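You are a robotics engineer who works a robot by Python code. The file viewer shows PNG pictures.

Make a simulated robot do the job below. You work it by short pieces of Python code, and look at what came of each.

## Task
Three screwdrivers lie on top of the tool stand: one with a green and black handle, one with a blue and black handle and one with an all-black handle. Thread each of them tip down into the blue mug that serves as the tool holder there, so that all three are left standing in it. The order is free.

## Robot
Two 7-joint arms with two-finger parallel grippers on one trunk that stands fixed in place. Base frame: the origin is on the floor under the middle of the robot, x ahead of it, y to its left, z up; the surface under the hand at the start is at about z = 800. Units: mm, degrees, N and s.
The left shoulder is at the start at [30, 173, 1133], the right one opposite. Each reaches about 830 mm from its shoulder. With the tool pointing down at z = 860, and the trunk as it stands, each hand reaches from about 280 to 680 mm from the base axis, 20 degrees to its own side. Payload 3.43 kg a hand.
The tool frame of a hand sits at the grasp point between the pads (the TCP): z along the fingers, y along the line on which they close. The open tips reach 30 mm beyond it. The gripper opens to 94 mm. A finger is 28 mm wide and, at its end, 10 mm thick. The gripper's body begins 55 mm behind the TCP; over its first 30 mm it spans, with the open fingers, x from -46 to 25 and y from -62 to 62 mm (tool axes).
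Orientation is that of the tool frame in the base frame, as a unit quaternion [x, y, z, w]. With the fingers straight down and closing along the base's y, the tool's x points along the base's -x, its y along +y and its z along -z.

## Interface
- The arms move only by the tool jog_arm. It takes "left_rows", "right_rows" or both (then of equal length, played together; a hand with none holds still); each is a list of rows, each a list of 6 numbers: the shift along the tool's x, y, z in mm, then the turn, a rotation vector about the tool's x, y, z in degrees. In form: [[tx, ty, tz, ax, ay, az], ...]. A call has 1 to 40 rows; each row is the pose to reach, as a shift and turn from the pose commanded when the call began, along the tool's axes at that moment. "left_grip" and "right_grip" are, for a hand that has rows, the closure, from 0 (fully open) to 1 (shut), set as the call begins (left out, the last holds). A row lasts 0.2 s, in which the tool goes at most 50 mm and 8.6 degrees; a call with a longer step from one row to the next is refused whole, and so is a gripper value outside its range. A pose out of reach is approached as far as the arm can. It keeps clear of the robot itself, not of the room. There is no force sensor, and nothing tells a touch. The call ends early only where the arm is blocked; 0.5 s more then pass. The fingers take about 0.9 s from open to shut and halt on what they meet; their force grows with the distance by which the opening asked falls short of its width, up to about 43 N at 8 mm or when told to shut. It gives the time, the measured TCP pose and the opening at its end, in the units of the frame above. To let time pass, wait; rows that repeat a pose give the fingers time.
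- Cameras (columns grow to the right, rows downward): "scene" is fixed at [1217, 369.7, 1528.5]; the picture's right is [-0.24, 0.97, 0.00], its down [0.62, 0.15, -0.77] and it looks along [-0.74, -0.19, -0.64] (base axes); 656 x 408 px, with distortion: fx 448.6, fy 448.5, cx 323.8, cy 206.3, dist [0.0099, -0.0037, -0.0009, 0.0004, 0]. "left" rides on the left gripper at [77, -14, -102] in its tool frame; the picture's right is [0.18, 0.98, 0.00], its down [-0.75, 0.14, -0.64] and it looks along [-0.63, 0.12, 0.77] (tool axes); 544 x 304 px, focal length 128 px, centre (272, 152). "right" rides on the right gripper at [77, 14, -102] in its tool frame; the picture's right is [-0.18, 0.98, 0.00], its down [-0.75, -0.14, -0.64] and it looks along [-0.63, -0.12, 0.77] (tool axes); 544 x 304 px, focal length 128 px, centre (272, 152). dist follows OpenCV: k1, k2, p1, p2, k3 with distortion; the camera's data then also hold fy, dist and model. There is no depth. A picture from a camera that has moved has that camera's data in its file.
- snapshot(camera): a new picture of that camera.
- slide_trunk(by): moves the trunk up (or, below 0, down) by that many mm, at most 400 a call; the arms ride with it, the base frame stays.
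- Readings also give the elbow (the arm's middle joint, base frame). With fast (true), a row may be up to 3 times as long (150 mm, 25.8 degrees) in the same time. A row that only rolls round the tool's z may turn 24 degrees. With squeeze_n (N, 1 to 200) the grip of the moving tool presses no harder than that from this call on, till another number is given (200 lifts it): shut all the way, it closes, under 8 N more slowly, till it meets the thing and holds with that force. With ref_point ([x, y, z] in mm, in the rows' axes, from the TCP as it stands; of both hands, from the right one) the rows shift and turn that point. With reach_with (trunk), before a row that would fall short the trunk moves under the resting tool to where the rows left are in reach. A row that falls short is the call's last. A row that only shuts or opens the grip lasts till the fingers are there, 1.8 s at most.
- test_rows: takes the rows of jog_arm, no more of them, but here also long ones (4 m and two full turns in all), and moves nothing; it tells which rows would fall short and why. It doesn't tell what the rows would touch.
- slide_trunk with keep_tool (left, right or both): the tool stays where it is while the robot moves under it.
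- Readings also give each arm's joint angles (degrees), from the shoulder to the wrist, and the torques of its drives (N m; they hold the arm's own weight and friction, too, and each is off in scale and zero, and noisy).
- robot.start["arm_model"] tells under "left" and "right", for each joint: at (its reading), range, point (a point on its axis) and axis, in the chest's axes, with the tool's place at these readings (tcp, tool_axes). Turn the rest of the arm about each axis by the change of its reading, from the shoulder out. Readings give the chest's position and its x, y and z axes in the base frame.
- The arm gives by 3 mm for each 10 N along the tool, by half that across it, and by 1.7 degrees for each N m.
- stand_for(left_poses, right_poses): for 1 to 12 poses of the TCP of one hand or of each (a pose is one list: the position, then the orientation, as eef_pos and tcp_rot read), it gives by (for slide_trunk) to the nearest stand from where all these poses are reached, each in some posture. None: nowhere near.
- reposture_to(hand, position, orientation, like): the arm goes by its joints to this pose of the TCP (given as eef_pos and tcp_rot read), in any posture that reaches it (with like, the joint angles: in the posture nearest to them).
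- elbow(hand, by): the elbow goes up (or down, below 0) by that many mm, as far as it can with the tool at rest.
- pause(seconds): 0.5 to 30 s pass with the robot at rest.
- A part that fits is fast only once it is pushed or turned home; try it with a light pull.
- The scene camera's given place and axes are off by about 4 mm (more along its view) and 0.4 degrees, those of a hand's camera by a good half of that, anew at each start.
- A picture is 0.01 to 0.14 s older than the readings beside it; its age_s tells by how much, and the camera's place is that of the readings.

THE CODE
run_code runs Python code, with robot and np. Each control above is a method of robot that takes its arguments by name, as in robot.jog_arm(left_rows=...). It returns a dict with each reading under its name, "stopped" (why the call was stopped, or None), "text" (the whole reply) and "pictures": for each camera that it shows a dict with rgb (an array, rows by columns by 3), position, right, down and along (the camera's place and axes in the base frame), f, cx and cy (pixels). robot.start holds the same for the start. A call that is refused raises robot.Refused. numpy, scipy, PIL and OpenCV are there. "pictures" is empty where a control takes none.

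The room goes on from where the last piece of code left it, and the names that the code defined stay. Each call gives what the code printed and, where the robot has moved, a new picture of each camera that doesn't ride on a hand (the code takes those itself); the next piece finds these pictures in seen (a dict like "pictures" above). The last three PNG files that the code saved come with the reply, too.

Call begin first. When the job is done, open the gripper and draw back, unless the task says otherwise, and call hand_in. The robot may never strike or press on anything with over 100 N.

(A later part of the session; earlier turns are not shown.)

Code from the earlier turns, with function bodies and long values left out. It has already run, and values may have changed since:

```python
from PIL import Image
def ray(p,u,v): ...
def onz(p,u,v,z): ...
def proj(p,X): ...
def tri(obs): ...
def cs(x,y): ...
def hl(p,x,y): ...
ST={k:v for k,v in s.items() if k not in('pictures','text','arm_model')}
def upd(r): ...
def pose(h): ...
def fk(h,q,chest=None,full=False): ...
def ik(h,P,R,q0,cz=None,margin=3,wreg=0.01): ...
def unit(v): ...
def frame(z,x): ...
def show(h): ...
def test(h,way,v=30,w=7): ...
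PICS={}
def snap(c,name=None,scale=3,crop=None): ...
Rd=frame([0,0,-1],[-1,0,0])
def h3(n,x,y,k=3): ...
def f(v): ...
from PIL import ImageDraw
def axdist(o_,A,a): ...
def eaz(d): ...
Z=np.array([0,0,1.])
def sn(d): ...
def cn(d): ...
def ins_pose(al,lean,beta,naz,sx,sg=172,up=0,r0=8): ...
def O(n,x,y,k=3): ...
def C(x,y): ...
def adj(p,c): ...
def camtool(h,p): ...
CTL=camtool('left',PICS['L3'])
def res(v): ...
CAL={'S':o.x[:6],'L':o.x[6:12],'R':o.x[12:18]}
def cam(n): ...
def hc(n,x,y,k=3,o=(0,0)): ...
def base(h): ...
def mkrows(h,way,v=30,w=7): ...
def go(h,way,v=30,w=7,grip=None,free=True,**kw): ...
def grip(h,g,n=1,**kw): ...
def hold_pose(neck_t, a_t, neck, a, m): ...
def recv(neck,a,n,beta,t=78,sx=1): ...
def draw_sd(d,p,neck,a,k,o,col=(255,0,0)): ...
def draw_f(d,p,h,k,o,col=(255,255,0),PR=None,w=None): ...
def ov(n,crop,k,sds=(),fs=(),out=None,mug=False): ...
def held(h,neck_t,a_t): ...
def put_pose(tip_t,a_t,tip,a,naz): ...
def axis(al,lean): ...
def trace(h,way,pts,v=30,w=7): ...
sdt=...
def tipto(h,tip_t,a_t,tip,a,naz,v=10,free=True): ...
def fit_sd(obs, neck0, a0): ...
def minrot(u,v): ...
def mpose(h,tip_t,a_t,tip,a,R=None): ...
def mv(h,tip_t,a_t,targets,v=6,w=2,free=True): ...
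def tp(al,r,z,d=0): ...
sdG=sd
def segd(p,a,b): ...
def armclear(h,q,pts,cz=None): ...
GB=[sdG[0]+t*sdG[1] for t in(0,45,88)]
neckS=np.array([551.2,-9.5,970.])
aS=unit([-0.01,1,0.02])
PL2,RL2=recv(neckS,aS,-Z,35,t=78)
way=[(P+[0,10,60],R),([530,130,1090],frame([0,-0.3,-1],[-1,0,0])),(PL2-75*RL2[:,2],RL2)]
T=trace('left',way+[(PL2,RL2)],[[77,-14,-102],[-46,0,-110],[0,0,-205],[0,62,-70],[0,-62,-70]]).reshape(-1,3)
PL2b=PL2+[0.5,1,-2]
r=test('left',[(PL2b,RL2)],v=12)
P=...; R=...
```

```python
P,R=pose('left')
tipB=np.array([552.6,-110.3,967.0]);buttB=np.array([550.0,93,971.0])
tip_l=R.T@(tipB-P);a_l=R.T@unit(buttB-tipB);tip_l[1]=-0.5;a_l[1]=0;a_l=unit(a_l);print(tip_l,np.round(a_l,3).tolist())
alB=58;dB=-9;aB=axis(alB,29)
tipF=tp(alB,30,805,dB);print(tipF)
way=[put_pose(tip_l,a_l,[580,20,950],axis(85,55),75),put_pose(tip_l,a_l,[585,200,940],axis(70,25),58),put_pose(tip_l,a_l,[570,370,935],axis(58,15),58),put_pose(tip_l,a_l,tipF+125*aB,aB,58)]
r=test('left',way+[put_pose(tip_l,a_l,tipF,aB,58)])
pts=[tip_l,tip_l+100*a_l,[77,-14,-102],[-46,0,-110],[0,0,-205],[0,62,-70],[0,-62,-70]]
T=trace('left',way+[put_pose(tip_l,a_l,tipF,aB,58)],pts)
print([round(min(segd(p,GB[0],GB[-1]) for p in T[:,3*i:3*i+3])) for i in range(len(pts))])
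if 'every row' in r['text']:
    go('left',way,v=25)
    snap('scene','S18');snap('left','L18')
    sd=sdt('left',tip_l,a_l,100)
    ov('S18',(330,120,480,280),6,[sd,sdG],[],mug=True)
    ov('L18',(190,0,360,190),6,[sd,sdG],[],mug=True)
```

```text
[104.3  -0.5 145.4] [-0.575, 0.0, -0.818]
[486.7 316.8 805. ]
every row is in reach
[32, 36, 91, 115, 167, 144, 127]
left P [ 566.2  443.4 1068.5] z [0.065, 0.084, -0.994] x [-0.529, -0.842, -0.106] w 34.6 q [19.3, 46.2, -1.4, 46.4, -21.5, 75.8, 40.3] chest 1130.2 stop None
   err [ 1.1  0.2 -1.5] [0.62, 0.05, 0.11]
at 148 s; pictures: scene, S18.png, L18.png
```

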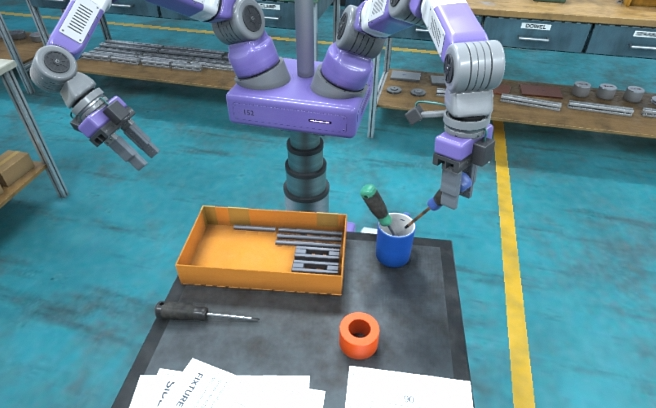

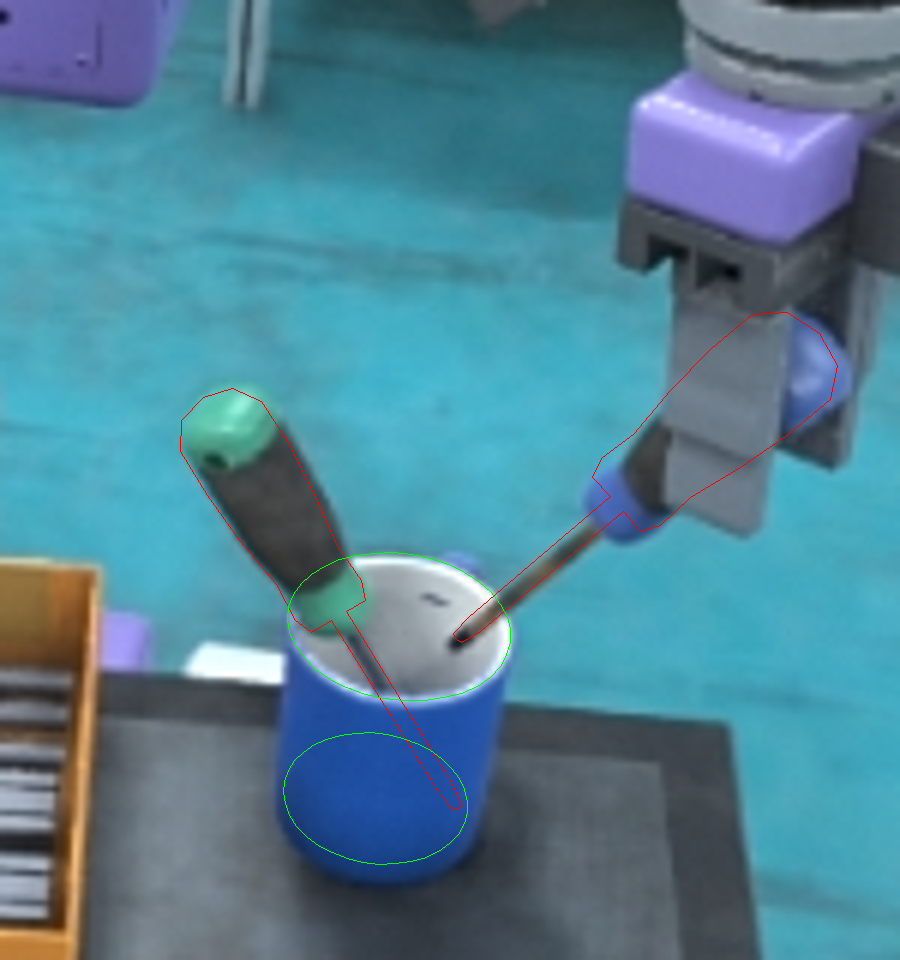

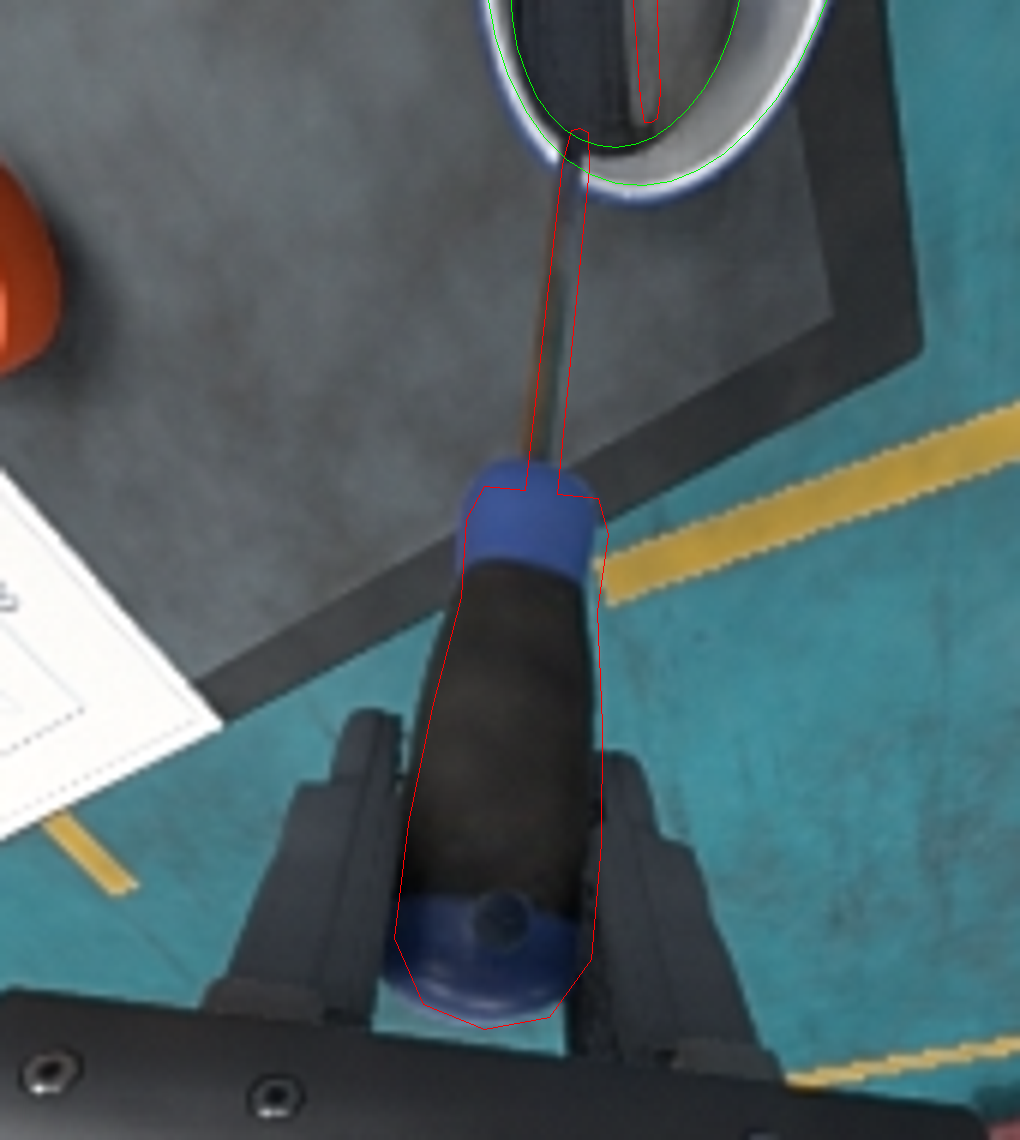

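```python
tipto('left',tip_l,a_l,tipF+45*aB,aB,58,v=8)
snap('scene','S18');snap('left','L18')
sd=sdt('left',tip_l,a_l,100)
ov('S18',(340,160,460,280),8,[sd,sdG],[],mug=True)
ov('L18',(210,0,350,120),8,[sd,sdG],[],mug=True)
Image.fromarray(PICS['L18']['rgb']).crop((210,0,350,120)).resize((1120,960),Image.BICUBIC).save('raw.png')
```

```text
left P [546.2 410.5 998.7] z [0.058, 0.085, -0.995] x [-0.528, -0.843, -0.103] w 34.6 q [18.0, 42.6, -3.3, 67.8, -23.2, 59.5, 47.2] chest 1130.1 stop None
   err [ 1.6  0.2 -1.4] [0.25, 0.24, 0.03]
   tip [500.1 334.6 843.4] tq [-5.56, -16.19, 0.72, -5.88, -0.1, 0.03, -0.03]
at 150 s; pictures: scene, S18.png, L18.png, raw.png
```

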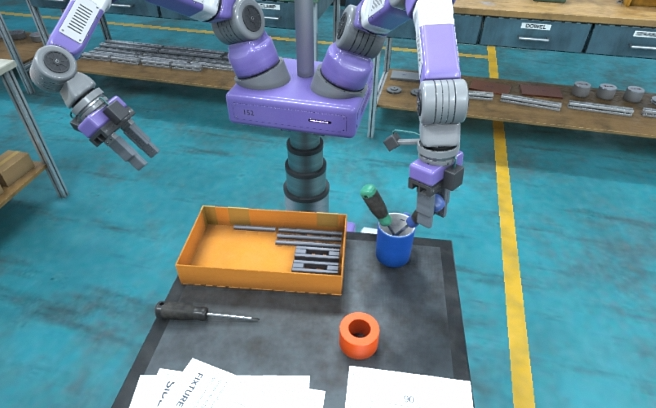

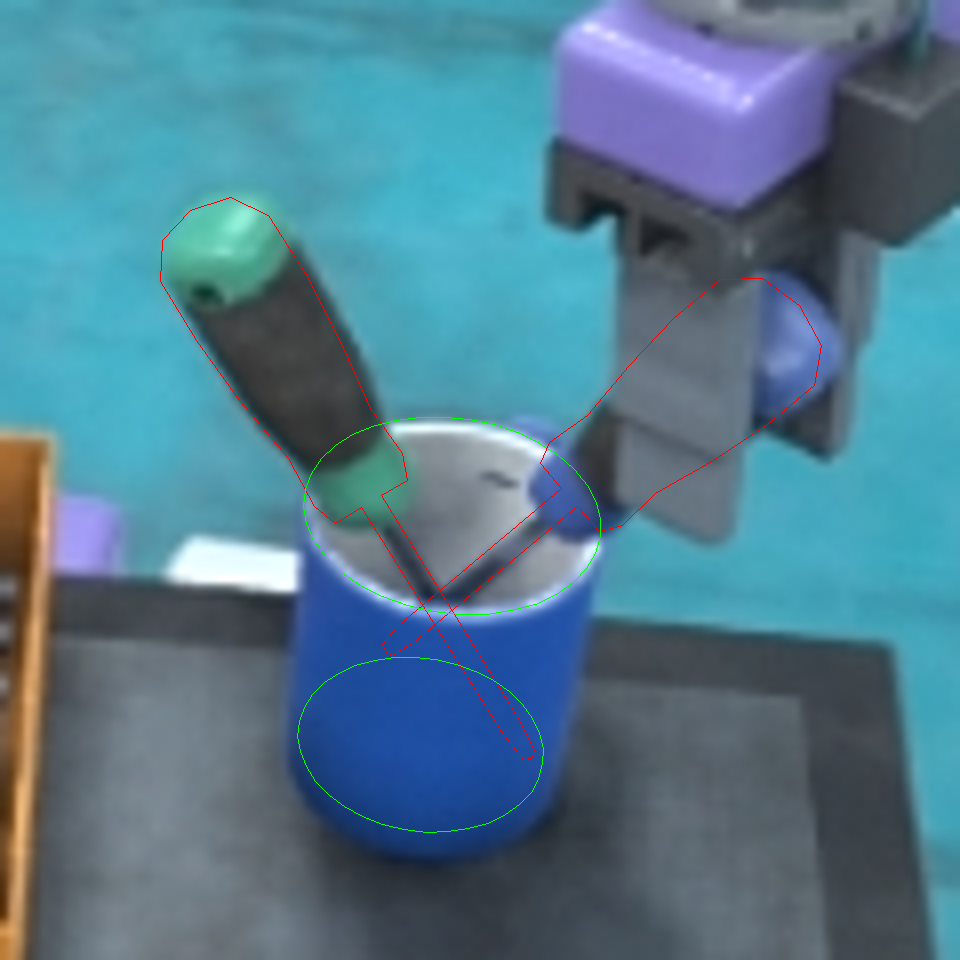

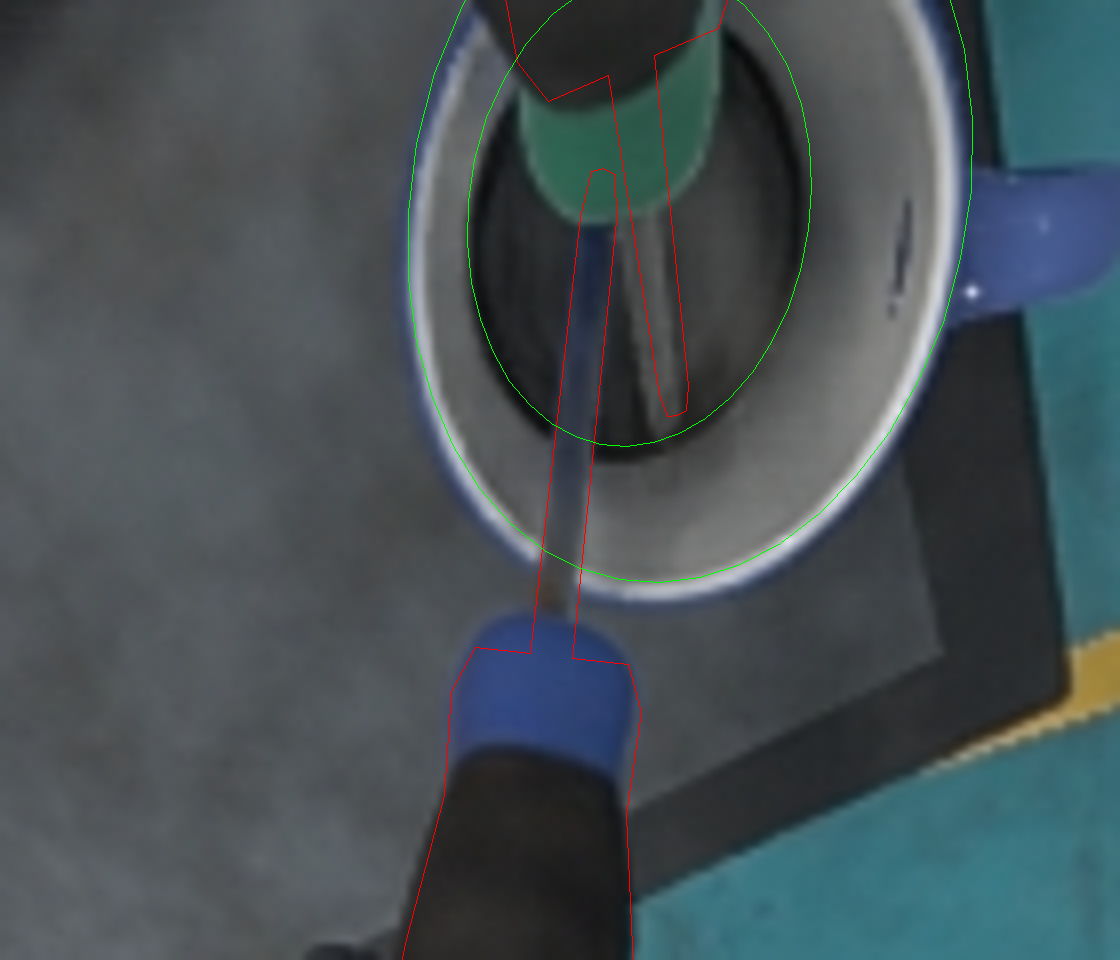

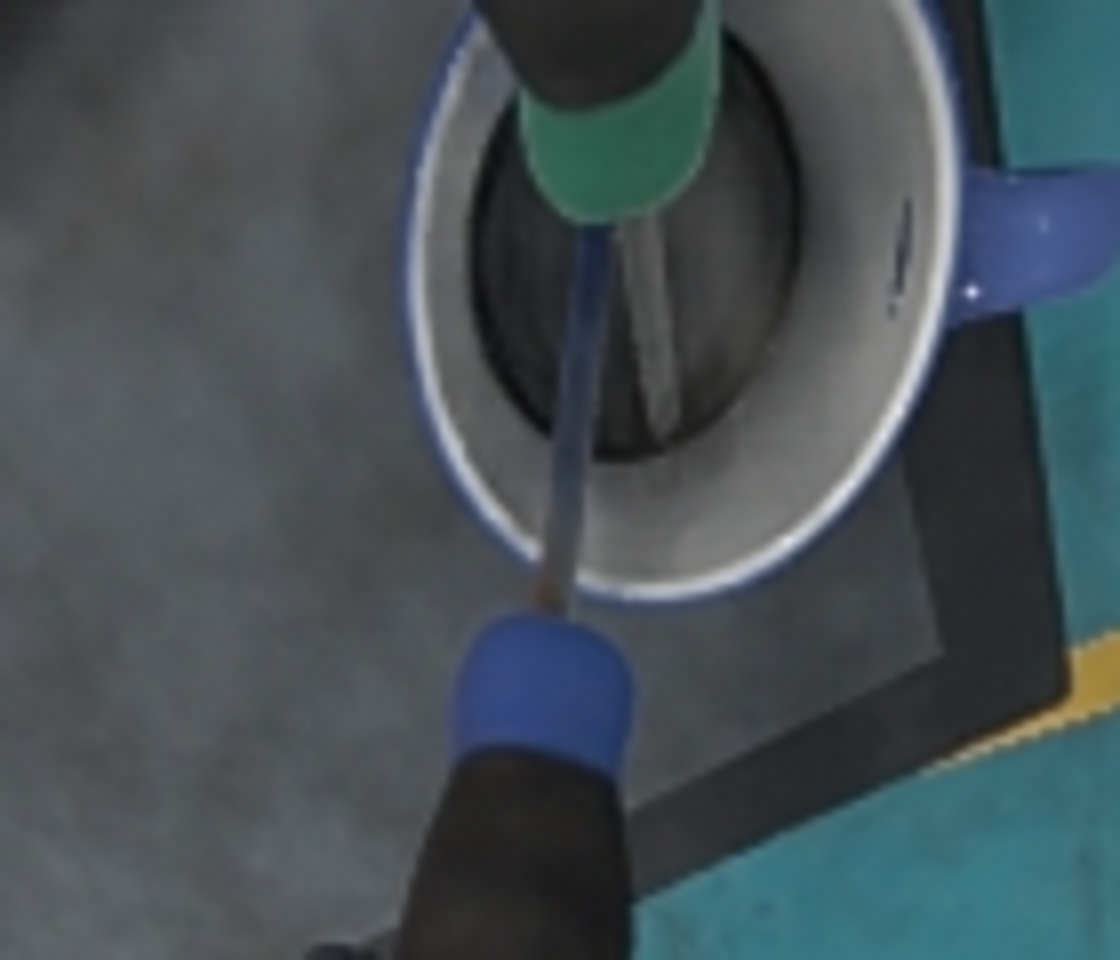

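```python
off=np.array([1.0,1.3,0])
aB=axis(alB,28)
tipto('left',tip_l,a_l,tp(alB,28,805,-9)+off+10*aB,aB,58,v=5)
snap('scene','S18');snap('left','L18')
sd=sdt('left',tip_l,a_l,100)
ov('S18',(340,160,460,280),8,[sd,sdG],[],mug=True)
ov('L18',(210,0,350,120),8,[sd,sdG],[],mug=True)
```

```text
left P [536.6 397.7 970.8] z [0.063, 0.105, -0.992] x [-0.53, -0.839, -0.123] w 34.6 q [16.5, 42.3, -5.0, 75.1, -25.2, 52.6, 51.1] chest 1130.1 stop None
   err [ 0.5  1.2 -0.3] [-0.15, 0.09, 0.26]
   tip [490.9 325.2 813.7] tq [-5.14, -15.95, 0.68, -5.69, -0.13, -0.06, -0.01]
at 152 s; pictures: scene, S18.png, L18.png
```

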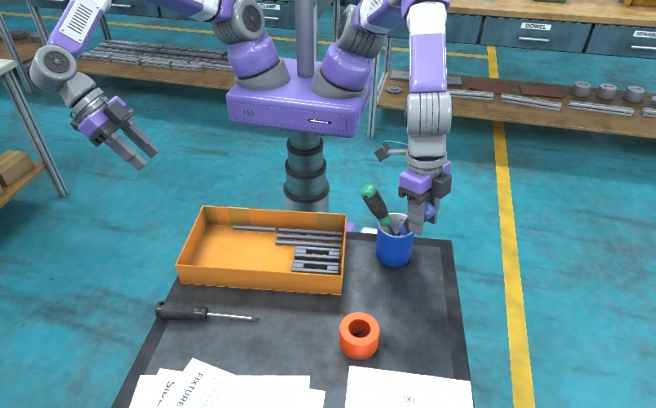

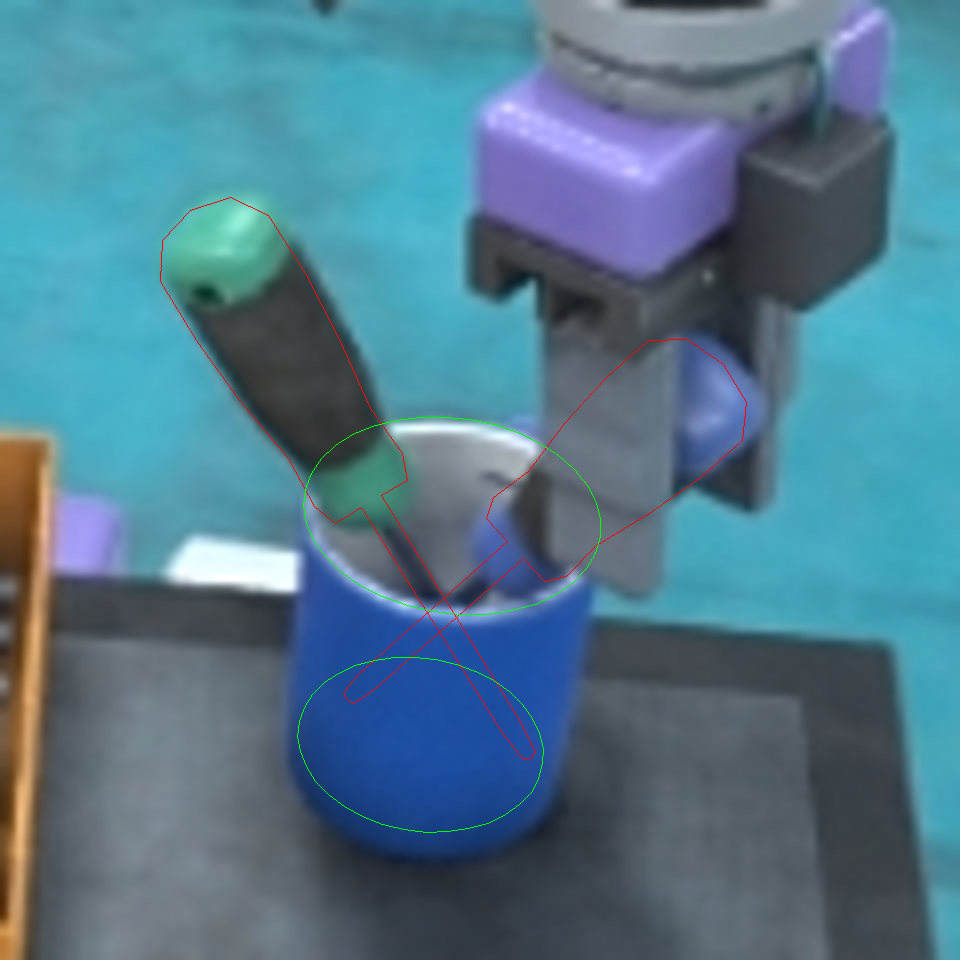

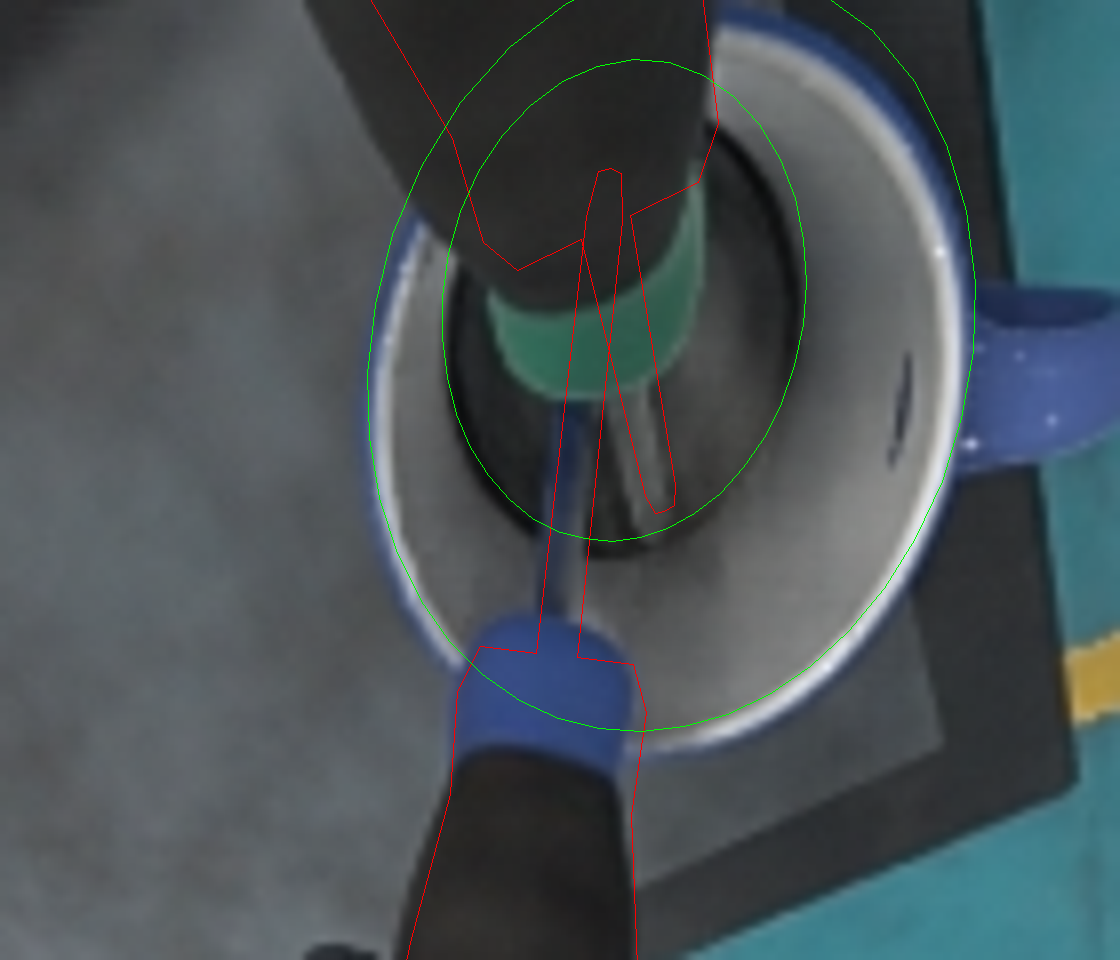

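```python
off=np.array([2.0,2.0,0])
tq0=ST['left_joint torques']
for z,r_ in((809,27.5),(806.5,28.5),(804.5,29),(802.5,29),(800.5,29)):
    tipto('left',tip_l,a_l,tp(alB,r_,z,-8.5)+off,axis(alB,28),58,v=3,free=False)
    tq=ST['left_joint torques']
    if tq[1]>tq0[1]+1.2 or tq[3]>tq0[3]+1.0:break
snap('scene','S18');snap('left','L18')
sd=sdt('left',tip_l,a_l,100)
ov('S18',(340,160,460,280),8,[sd,sdG],[],mug=True)
ov('L18',(210,0,350,120),8,[sd,sdG],[],mug=True)
```

```text
left P [534.5 394.2 965.2] z [0.063, 0.105, -0.992] x [-0.53, -0.839, -0.123] w 34.6 q [16.3, 42.3, -5.3, 76.2, -25.3, 51.6, 51.6] chest 1130.1 stop None
   err [ 0.   0.3 -1. ] [-0.15, 0.09, 0.26]
   tip [488.8 321.7 808.1] tq [-5.47, -16.26, 0.63, -5.26, -0.18, -0.07, 0.05]
left P [535.  392.4 965.9] z [0.062, 0.103, -0.993] x [-0.53, -0.84, -0.12] w 34.6 q [16.3, 42.3, -5.2, 76.3, -25.2, 51.6, 51.6] chest 1130.2 stop None
   err [ 1.  -0.6  2.2] [-0.1, 0.24, 0.25]
   tip [489.2 319.5 809. ] tq [-4.87, -14.16, 0.9, -4.19, -0.03, -0.05, 0.04]
at 153 s; pictures: scene, S18.png, L18.png
```

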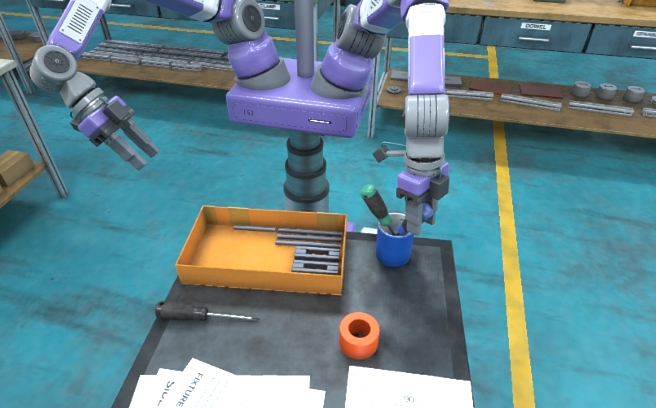

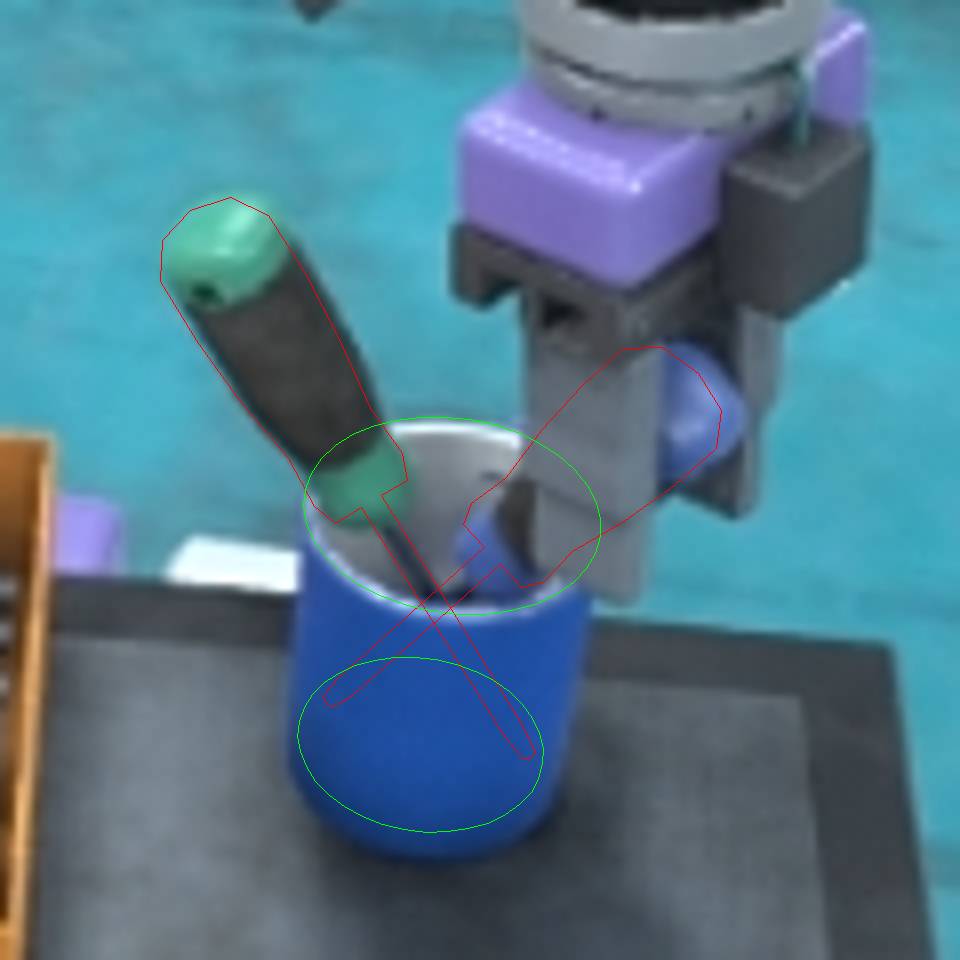

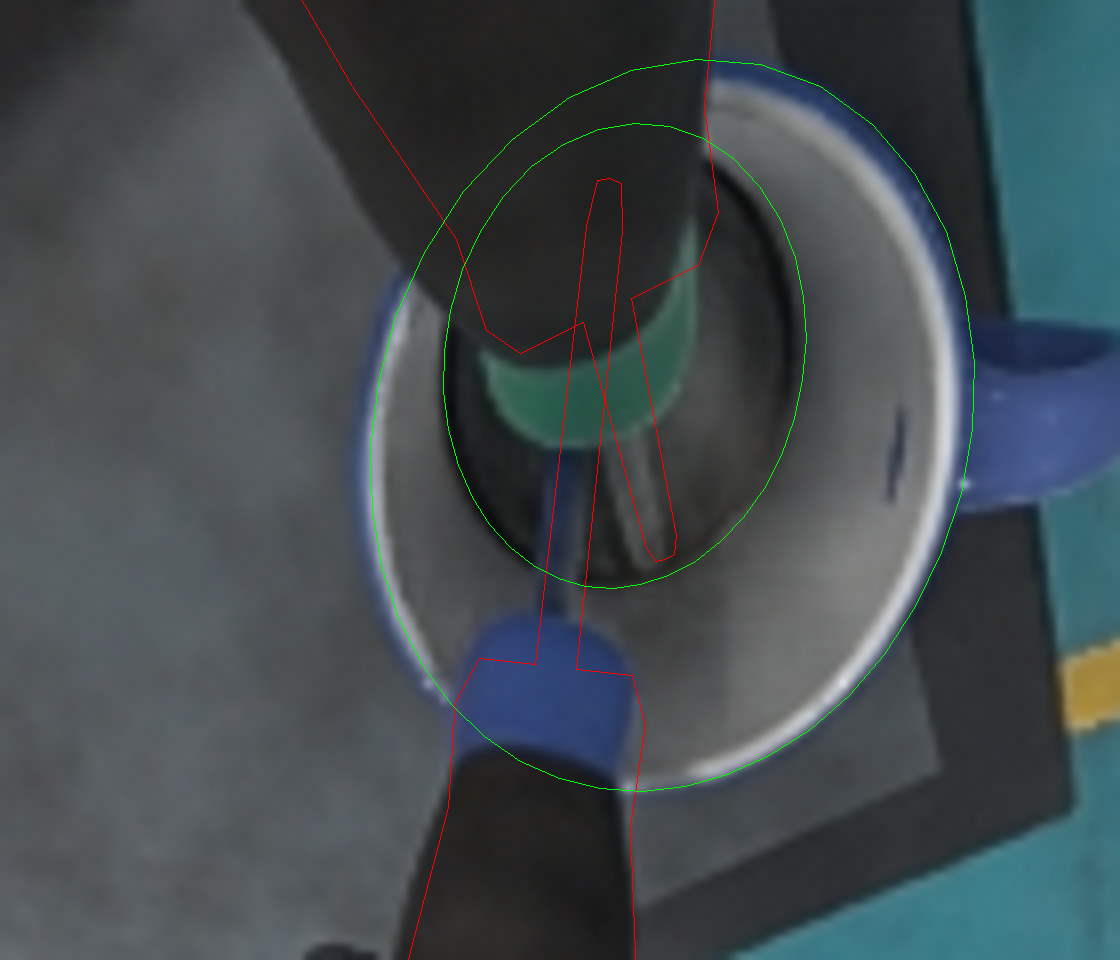

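```python
tipto('left',tip_l,a_l,tp(alB,28.5,808,-8)+off,axis(alB,29),58,v=2,free=False)
tipto('left',tip_l,a_l,tp(alB,28.8,807.8,-7.8)+off,axis(alB,29.8),58,v=2,free=False)
grip('left',1.0,n=4,squeeze_n=1)
snap('left','L19a')
grip('left',1-40/94.)
upd(robot.pause(seconds=1.5))
snap('scene','S19');snap('left','L19')
sd=sdt('left',tip_l,a_l,100)
ov('S19',(340,160,460,280),8,[sd,sdG],[],mug=True)
ov('L19',(200,0,360,190),6,[sd,sdG],[],mug=True)
```

```text
left P [534.6 394.1 963.8] z [0.051, 0.09, -0.995] x [-0.531, -0.841, -0.103] w 34.6 q [17.0, 43.0, -4.7, 74.8, -24.4, 52.9, 50.4] chest 1130.1 stop None
   err [-0.4 -1.5  0.1] [-0.25, 0.21, 0.26]
   tip [487.1 319.2 808.4] tq [-4.81, -14.85, 1.17, -5.31, -0.01, -0.24, 0.01]
left P [535.1 396.  963.3] z [0.052, 0.075, -0.996] x [-0.532, -0.842, -0.091] w 34.6 q [17.8, 43.3, -4.1, 74.0, -23.7, 53.3, 49.4] chest 1130.2 stop None
   err [-0.7 -1.3  1. ] [0.29, 0.1, 0.29]
   tip [487.7 318.8 809. ] tq [-4.31, -14.06, 0.67, -5.11, -0.13, -0.29, -0.02]
left P [535.3 396.3 963.2] z [0.051, 0.081, -0.995] x [-0.53, -0.843, -0.096] w 35.5 q [17.6, 43.4, -4.4, 74.0, -23.8, 53.3, 49.7] chest 1130.2 stop None
left P [536.5 397.4 962.4] z [0.051, 0.081, -0.995] x [-0.53, -0.843, -0.096] w 43.2 q [17.7, 43.6, -4.4, 73.8, -23.7, 53.3, 49.7] chest 1130.2 stop None
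at 159 s; pictures: scene, L19a.png, S19.png, L19.png
```

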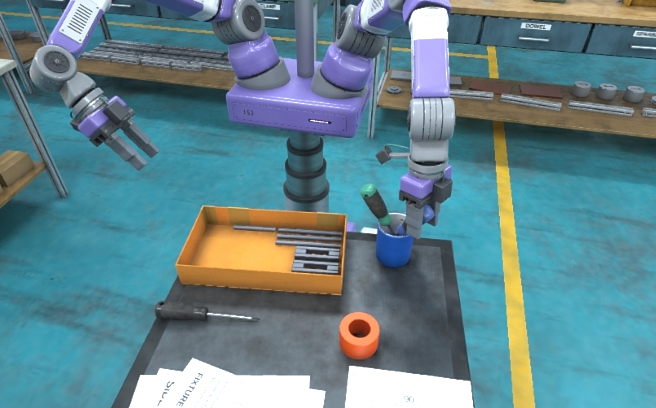

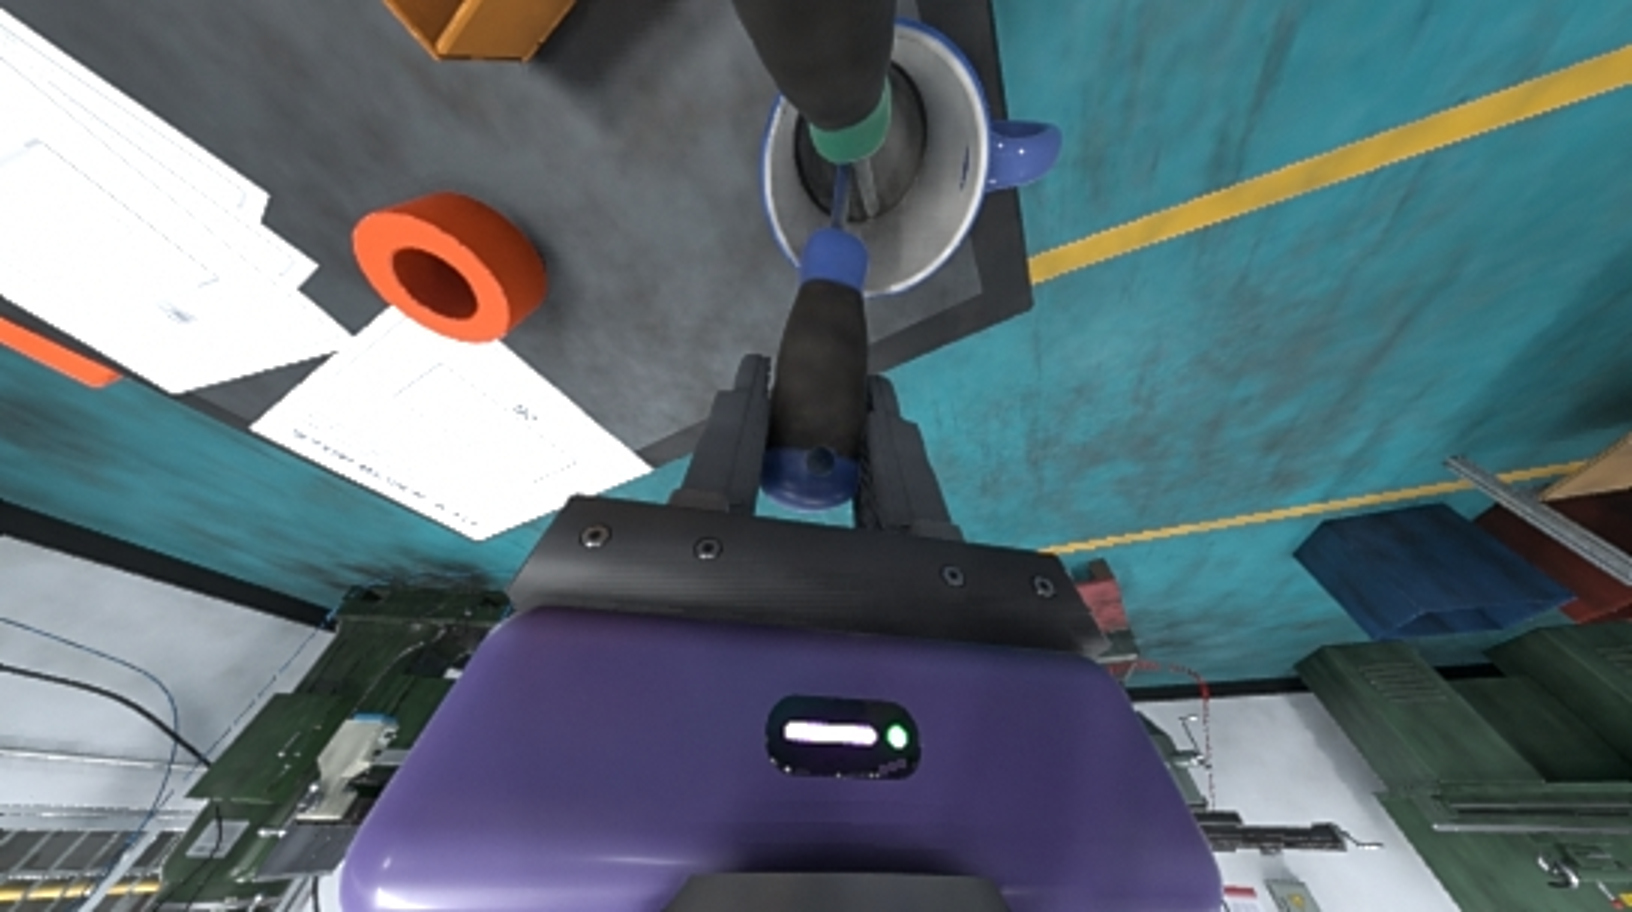

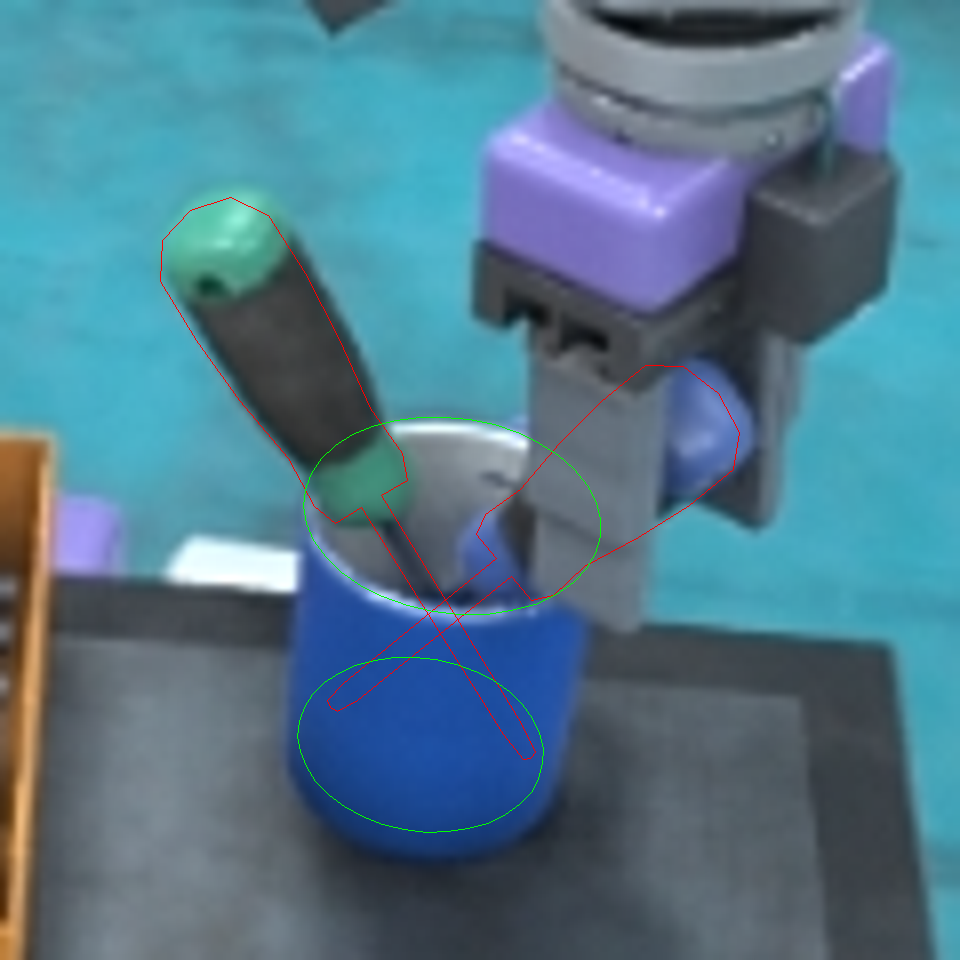

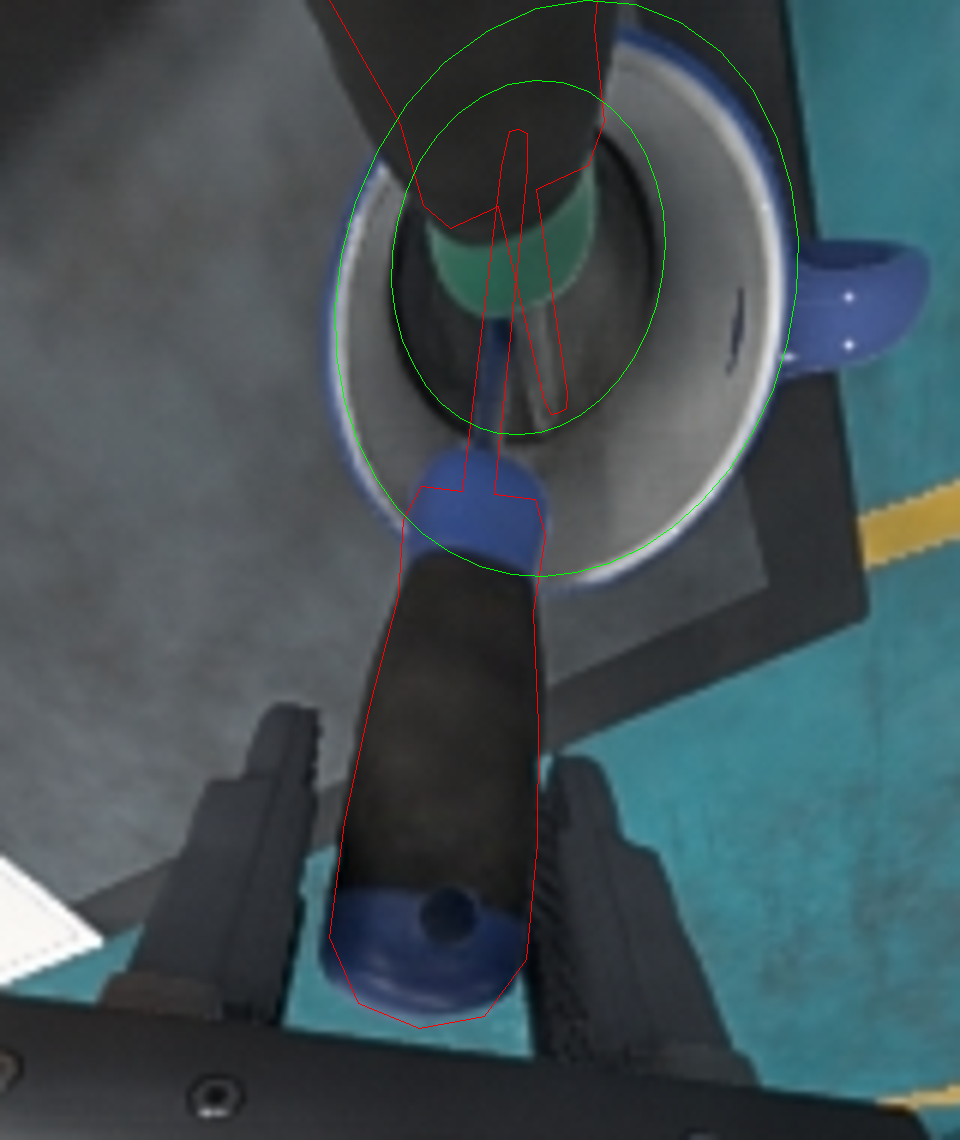

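```python
grip('left',1-50/94.,squeeze_n=200)
grip('left',1-64/94.)
upd(robot.pause(seconds=0.5))
snap('left','L20a',scale=5,crop=(200,0,360,190))
P,R=base('left')
go('left',[(P-80*R[:,2],R)],v=12)
go('left',[([535,350,1075],Rd)],v=20)
snap('scene','S20');snap('left','L20')
sdB=sd
ov('S20',(340,160,460,280),8,[sdB,sdG],[],mug=True)
ov('L20',(200,0,360,150),7,[sdB,sdG],[],mug=True)
```

```text
left P [536.6 397.3 962.5] z [0.051, 0.081, -0.995] x [-0.53, -0.843, -0.096] w 50.4 q [17.7, 43.6, -4.4, 73.8, -23.7, 53.3, 49.7] chest 1130.2 stop None
left P [536.5 397.3 962.5] z [0.051, 0.081, -0.995] x [-0.53, -0.843, -0.096] w 64.4 q [17.7, 43.6, -4.4, 73.8, -23.7, 53.3, 49.7] chest 1130.2 stop None
left P [ 531.6  390.  1041. ] z [0.05, 0.075, -0.996] x [-0.528, -0.844, -0.09] w 64.4 q [14.5, 36.6, -4.1, 72.2, -22.6, 62.6, 48.8] chest 1130.1 stop None
   err [-0.3 -1.  -0.9] [0.12, 0.15, 0.04]
left P [ 534.   350.3 1074.9] z [-0.006, 0.002, -1.0] x [-1.0, 0.006, 0.006] w 64.4 q [18.6, 37.0, 10.4, 67.0, -27.2, 74.7, -3.7] chest 1129.5 stop None
   err [-1.   0.3 -0.1] [-0.11, 0.34, 0.34]
at 164 s; pictures: scene, L20a.png, S20.png, L20.png
```

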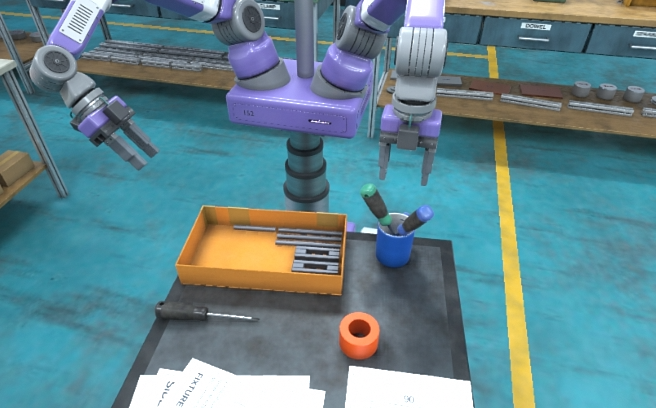

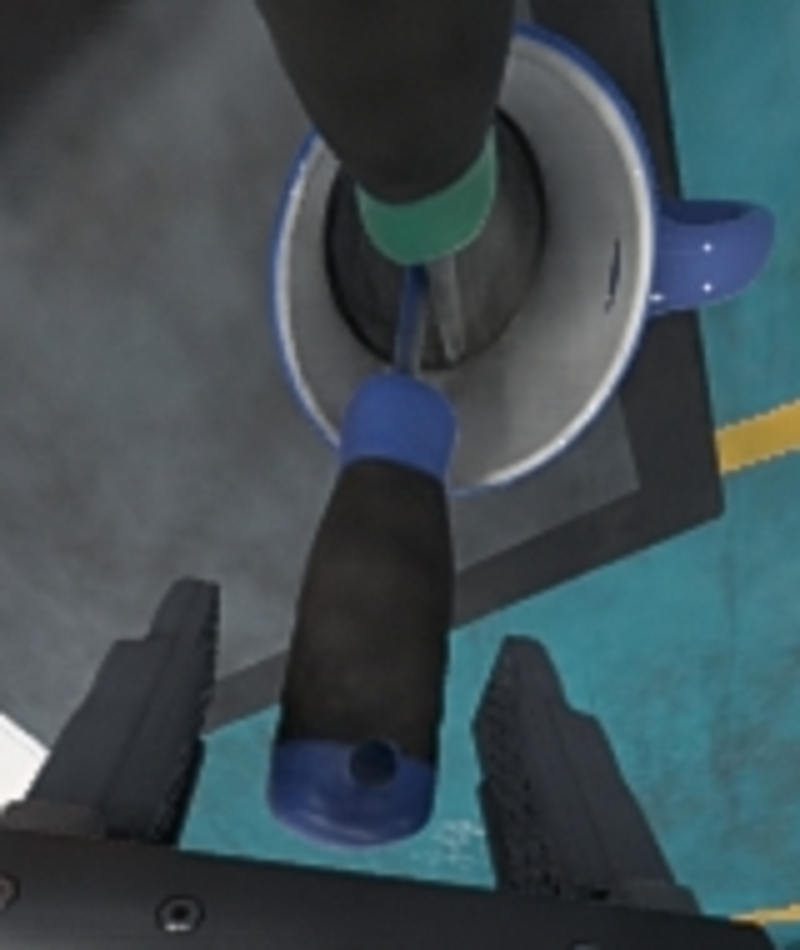

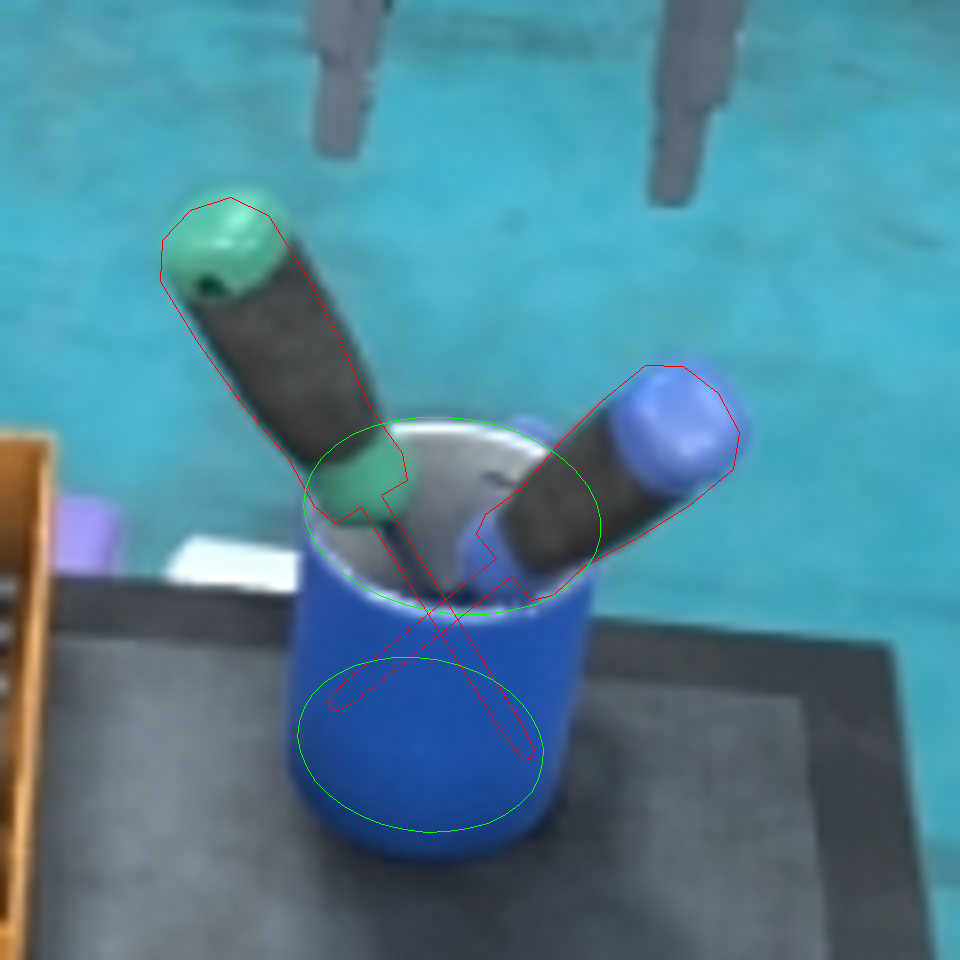

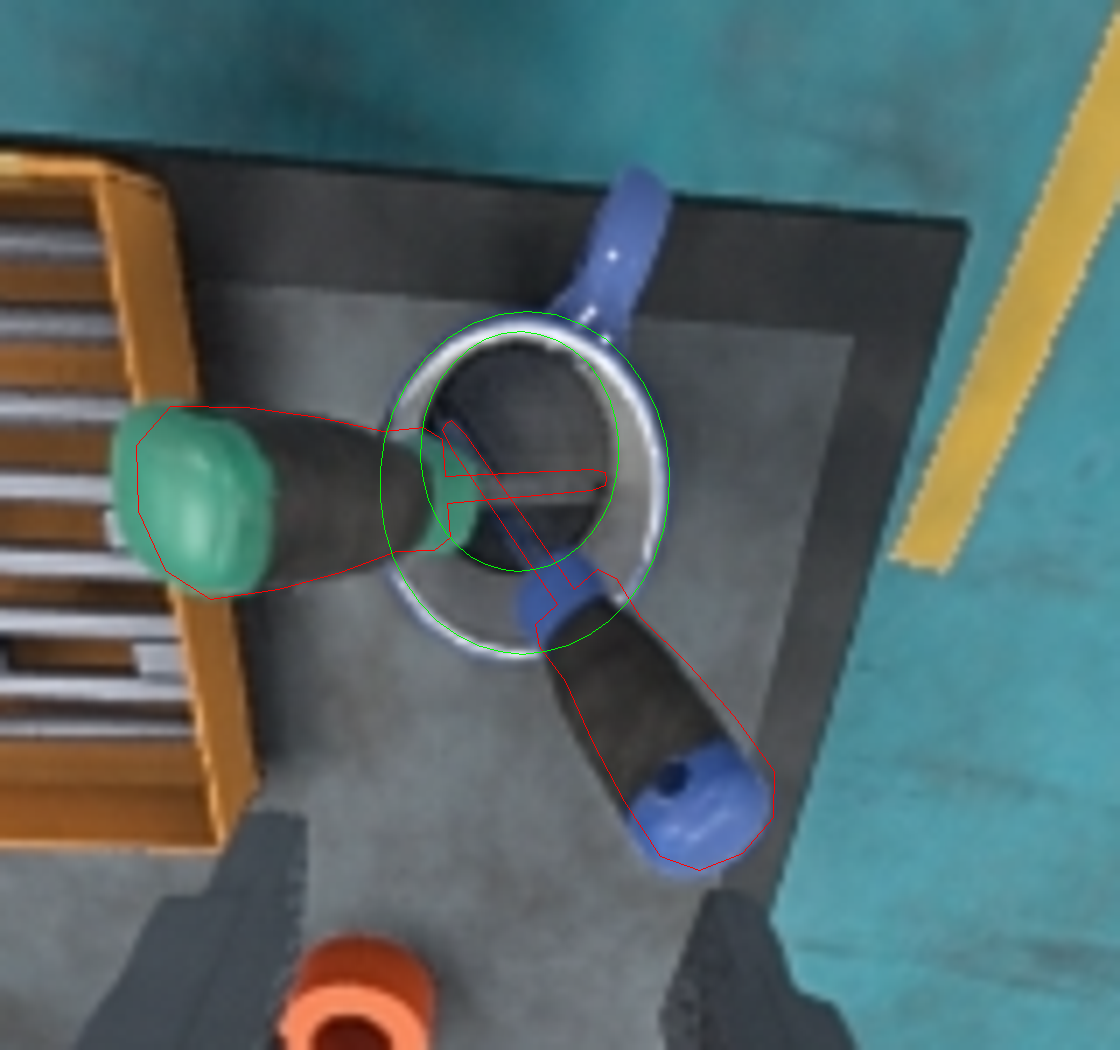

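```python
ct=adj(CTL,CAL['L'])
for pt in[(567,497),(1058,552),(510,600),(1108,650),(515,618),(1090,662),(342,870),(1220,870)]:
    o_,d_=ray(ct,(pt[0]+.5)/3-.5,(pt[1]+.5)/3-.5)
    print(pt,'z=-55',o_+d_*(-55-o_[2])/d_[2],'x=20',o_+d_*(20-o_[0])/d_[0],'x=25',o_+d_*(25-o_[0])/d_[0])
ov('S20',(370,90,460,195),10,[],['left'],out='hand')
P,R=pose('left');p=cam('S20')
im=Image.open('hand.png');d=ImageDraw.Draw(im)
for y in(-62,-55,-50,50,55,62):
    uv=(proj(p,[P+R@np.array([-20,y,z]) for z in(-55,-85)])+.5-np.array([370,90]))*10;d.line([tuple(x) for x in uv],fill=(255,0,0))
im.save('hand.png')
ak=unit([0.165,-0.986,0]);ok=unit([0.986,0.165,0]);neckK=np.array([750.3,20.2,813.])
print('tray wall from L13',[onz(*hc('L14',x,y,8,(210,40)),855) for x,y in[(1030,300),(925,1100)]])
T1=np.array([683.9,-73.2,855.4]);T2=np.array([630.3,260.6,856.3])
for t in(0,-60):
    X=neckK+t*ak;u=unit(T2-T1);v=(X-T1)-u*((X-T1)@u);print(t,v)
```

```text
(567, 497) z=-55 [ 24.2 -47.4 -55. ] x=20 [ 20.  -49.9 -51.5] x=25 [ 25.  -46.9 -55.7]
(1058, 552) z=-55 [ 25.2  44.8 -55. ] x=20 [ 20.   50.5 -50.6] x=25 [ 25.   45.1 -54.8]
(510, 600) z=-55 [-14.3 -68.2 -55. ] x=20 [ 20.  -48.3 -71.8] x=25 [ 25.  -45.4 -74.2]
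(1108, 650) z=-55 [-13.1  84.6 -55. ] x=20 [ 20.   49.2 -71.4] x=25 [ 25.   43.9 -73.8]
(515, 618) z=-55 [-23.2 -69.8 -55. ] x=20 [ 20.  -46.2 -74.3] x=25 [ 25.  -43.5 -76.5]
(1090, 662) z=-55 [-21.1  84.8 -55. ] x=20 [ 20.   44.3 -73.7] x=25 [ 25.   39.4 -76. ]
(342, 870) z=-55 [-1142.   -708.2   -55. ] x=20 [ 20.  -47.6 -98.5] x=25 [ 25.  -44.8 -98.6]
(1220, 870) z=-55 [-860.7  963.8  -55. ] x=20 [ 20.   47.6 -97.8] x=25 [ 25.   42.4 -98. ]
tray wall from L13 [array([668.7,  93.4, 855. ]), array([655.9, 176.6, 855. ])]
0 [ 79.3  12.9 -42.6]
-60 [ 78.9  12.8 -42.8]
at 164 s; pictures: hand.png
```

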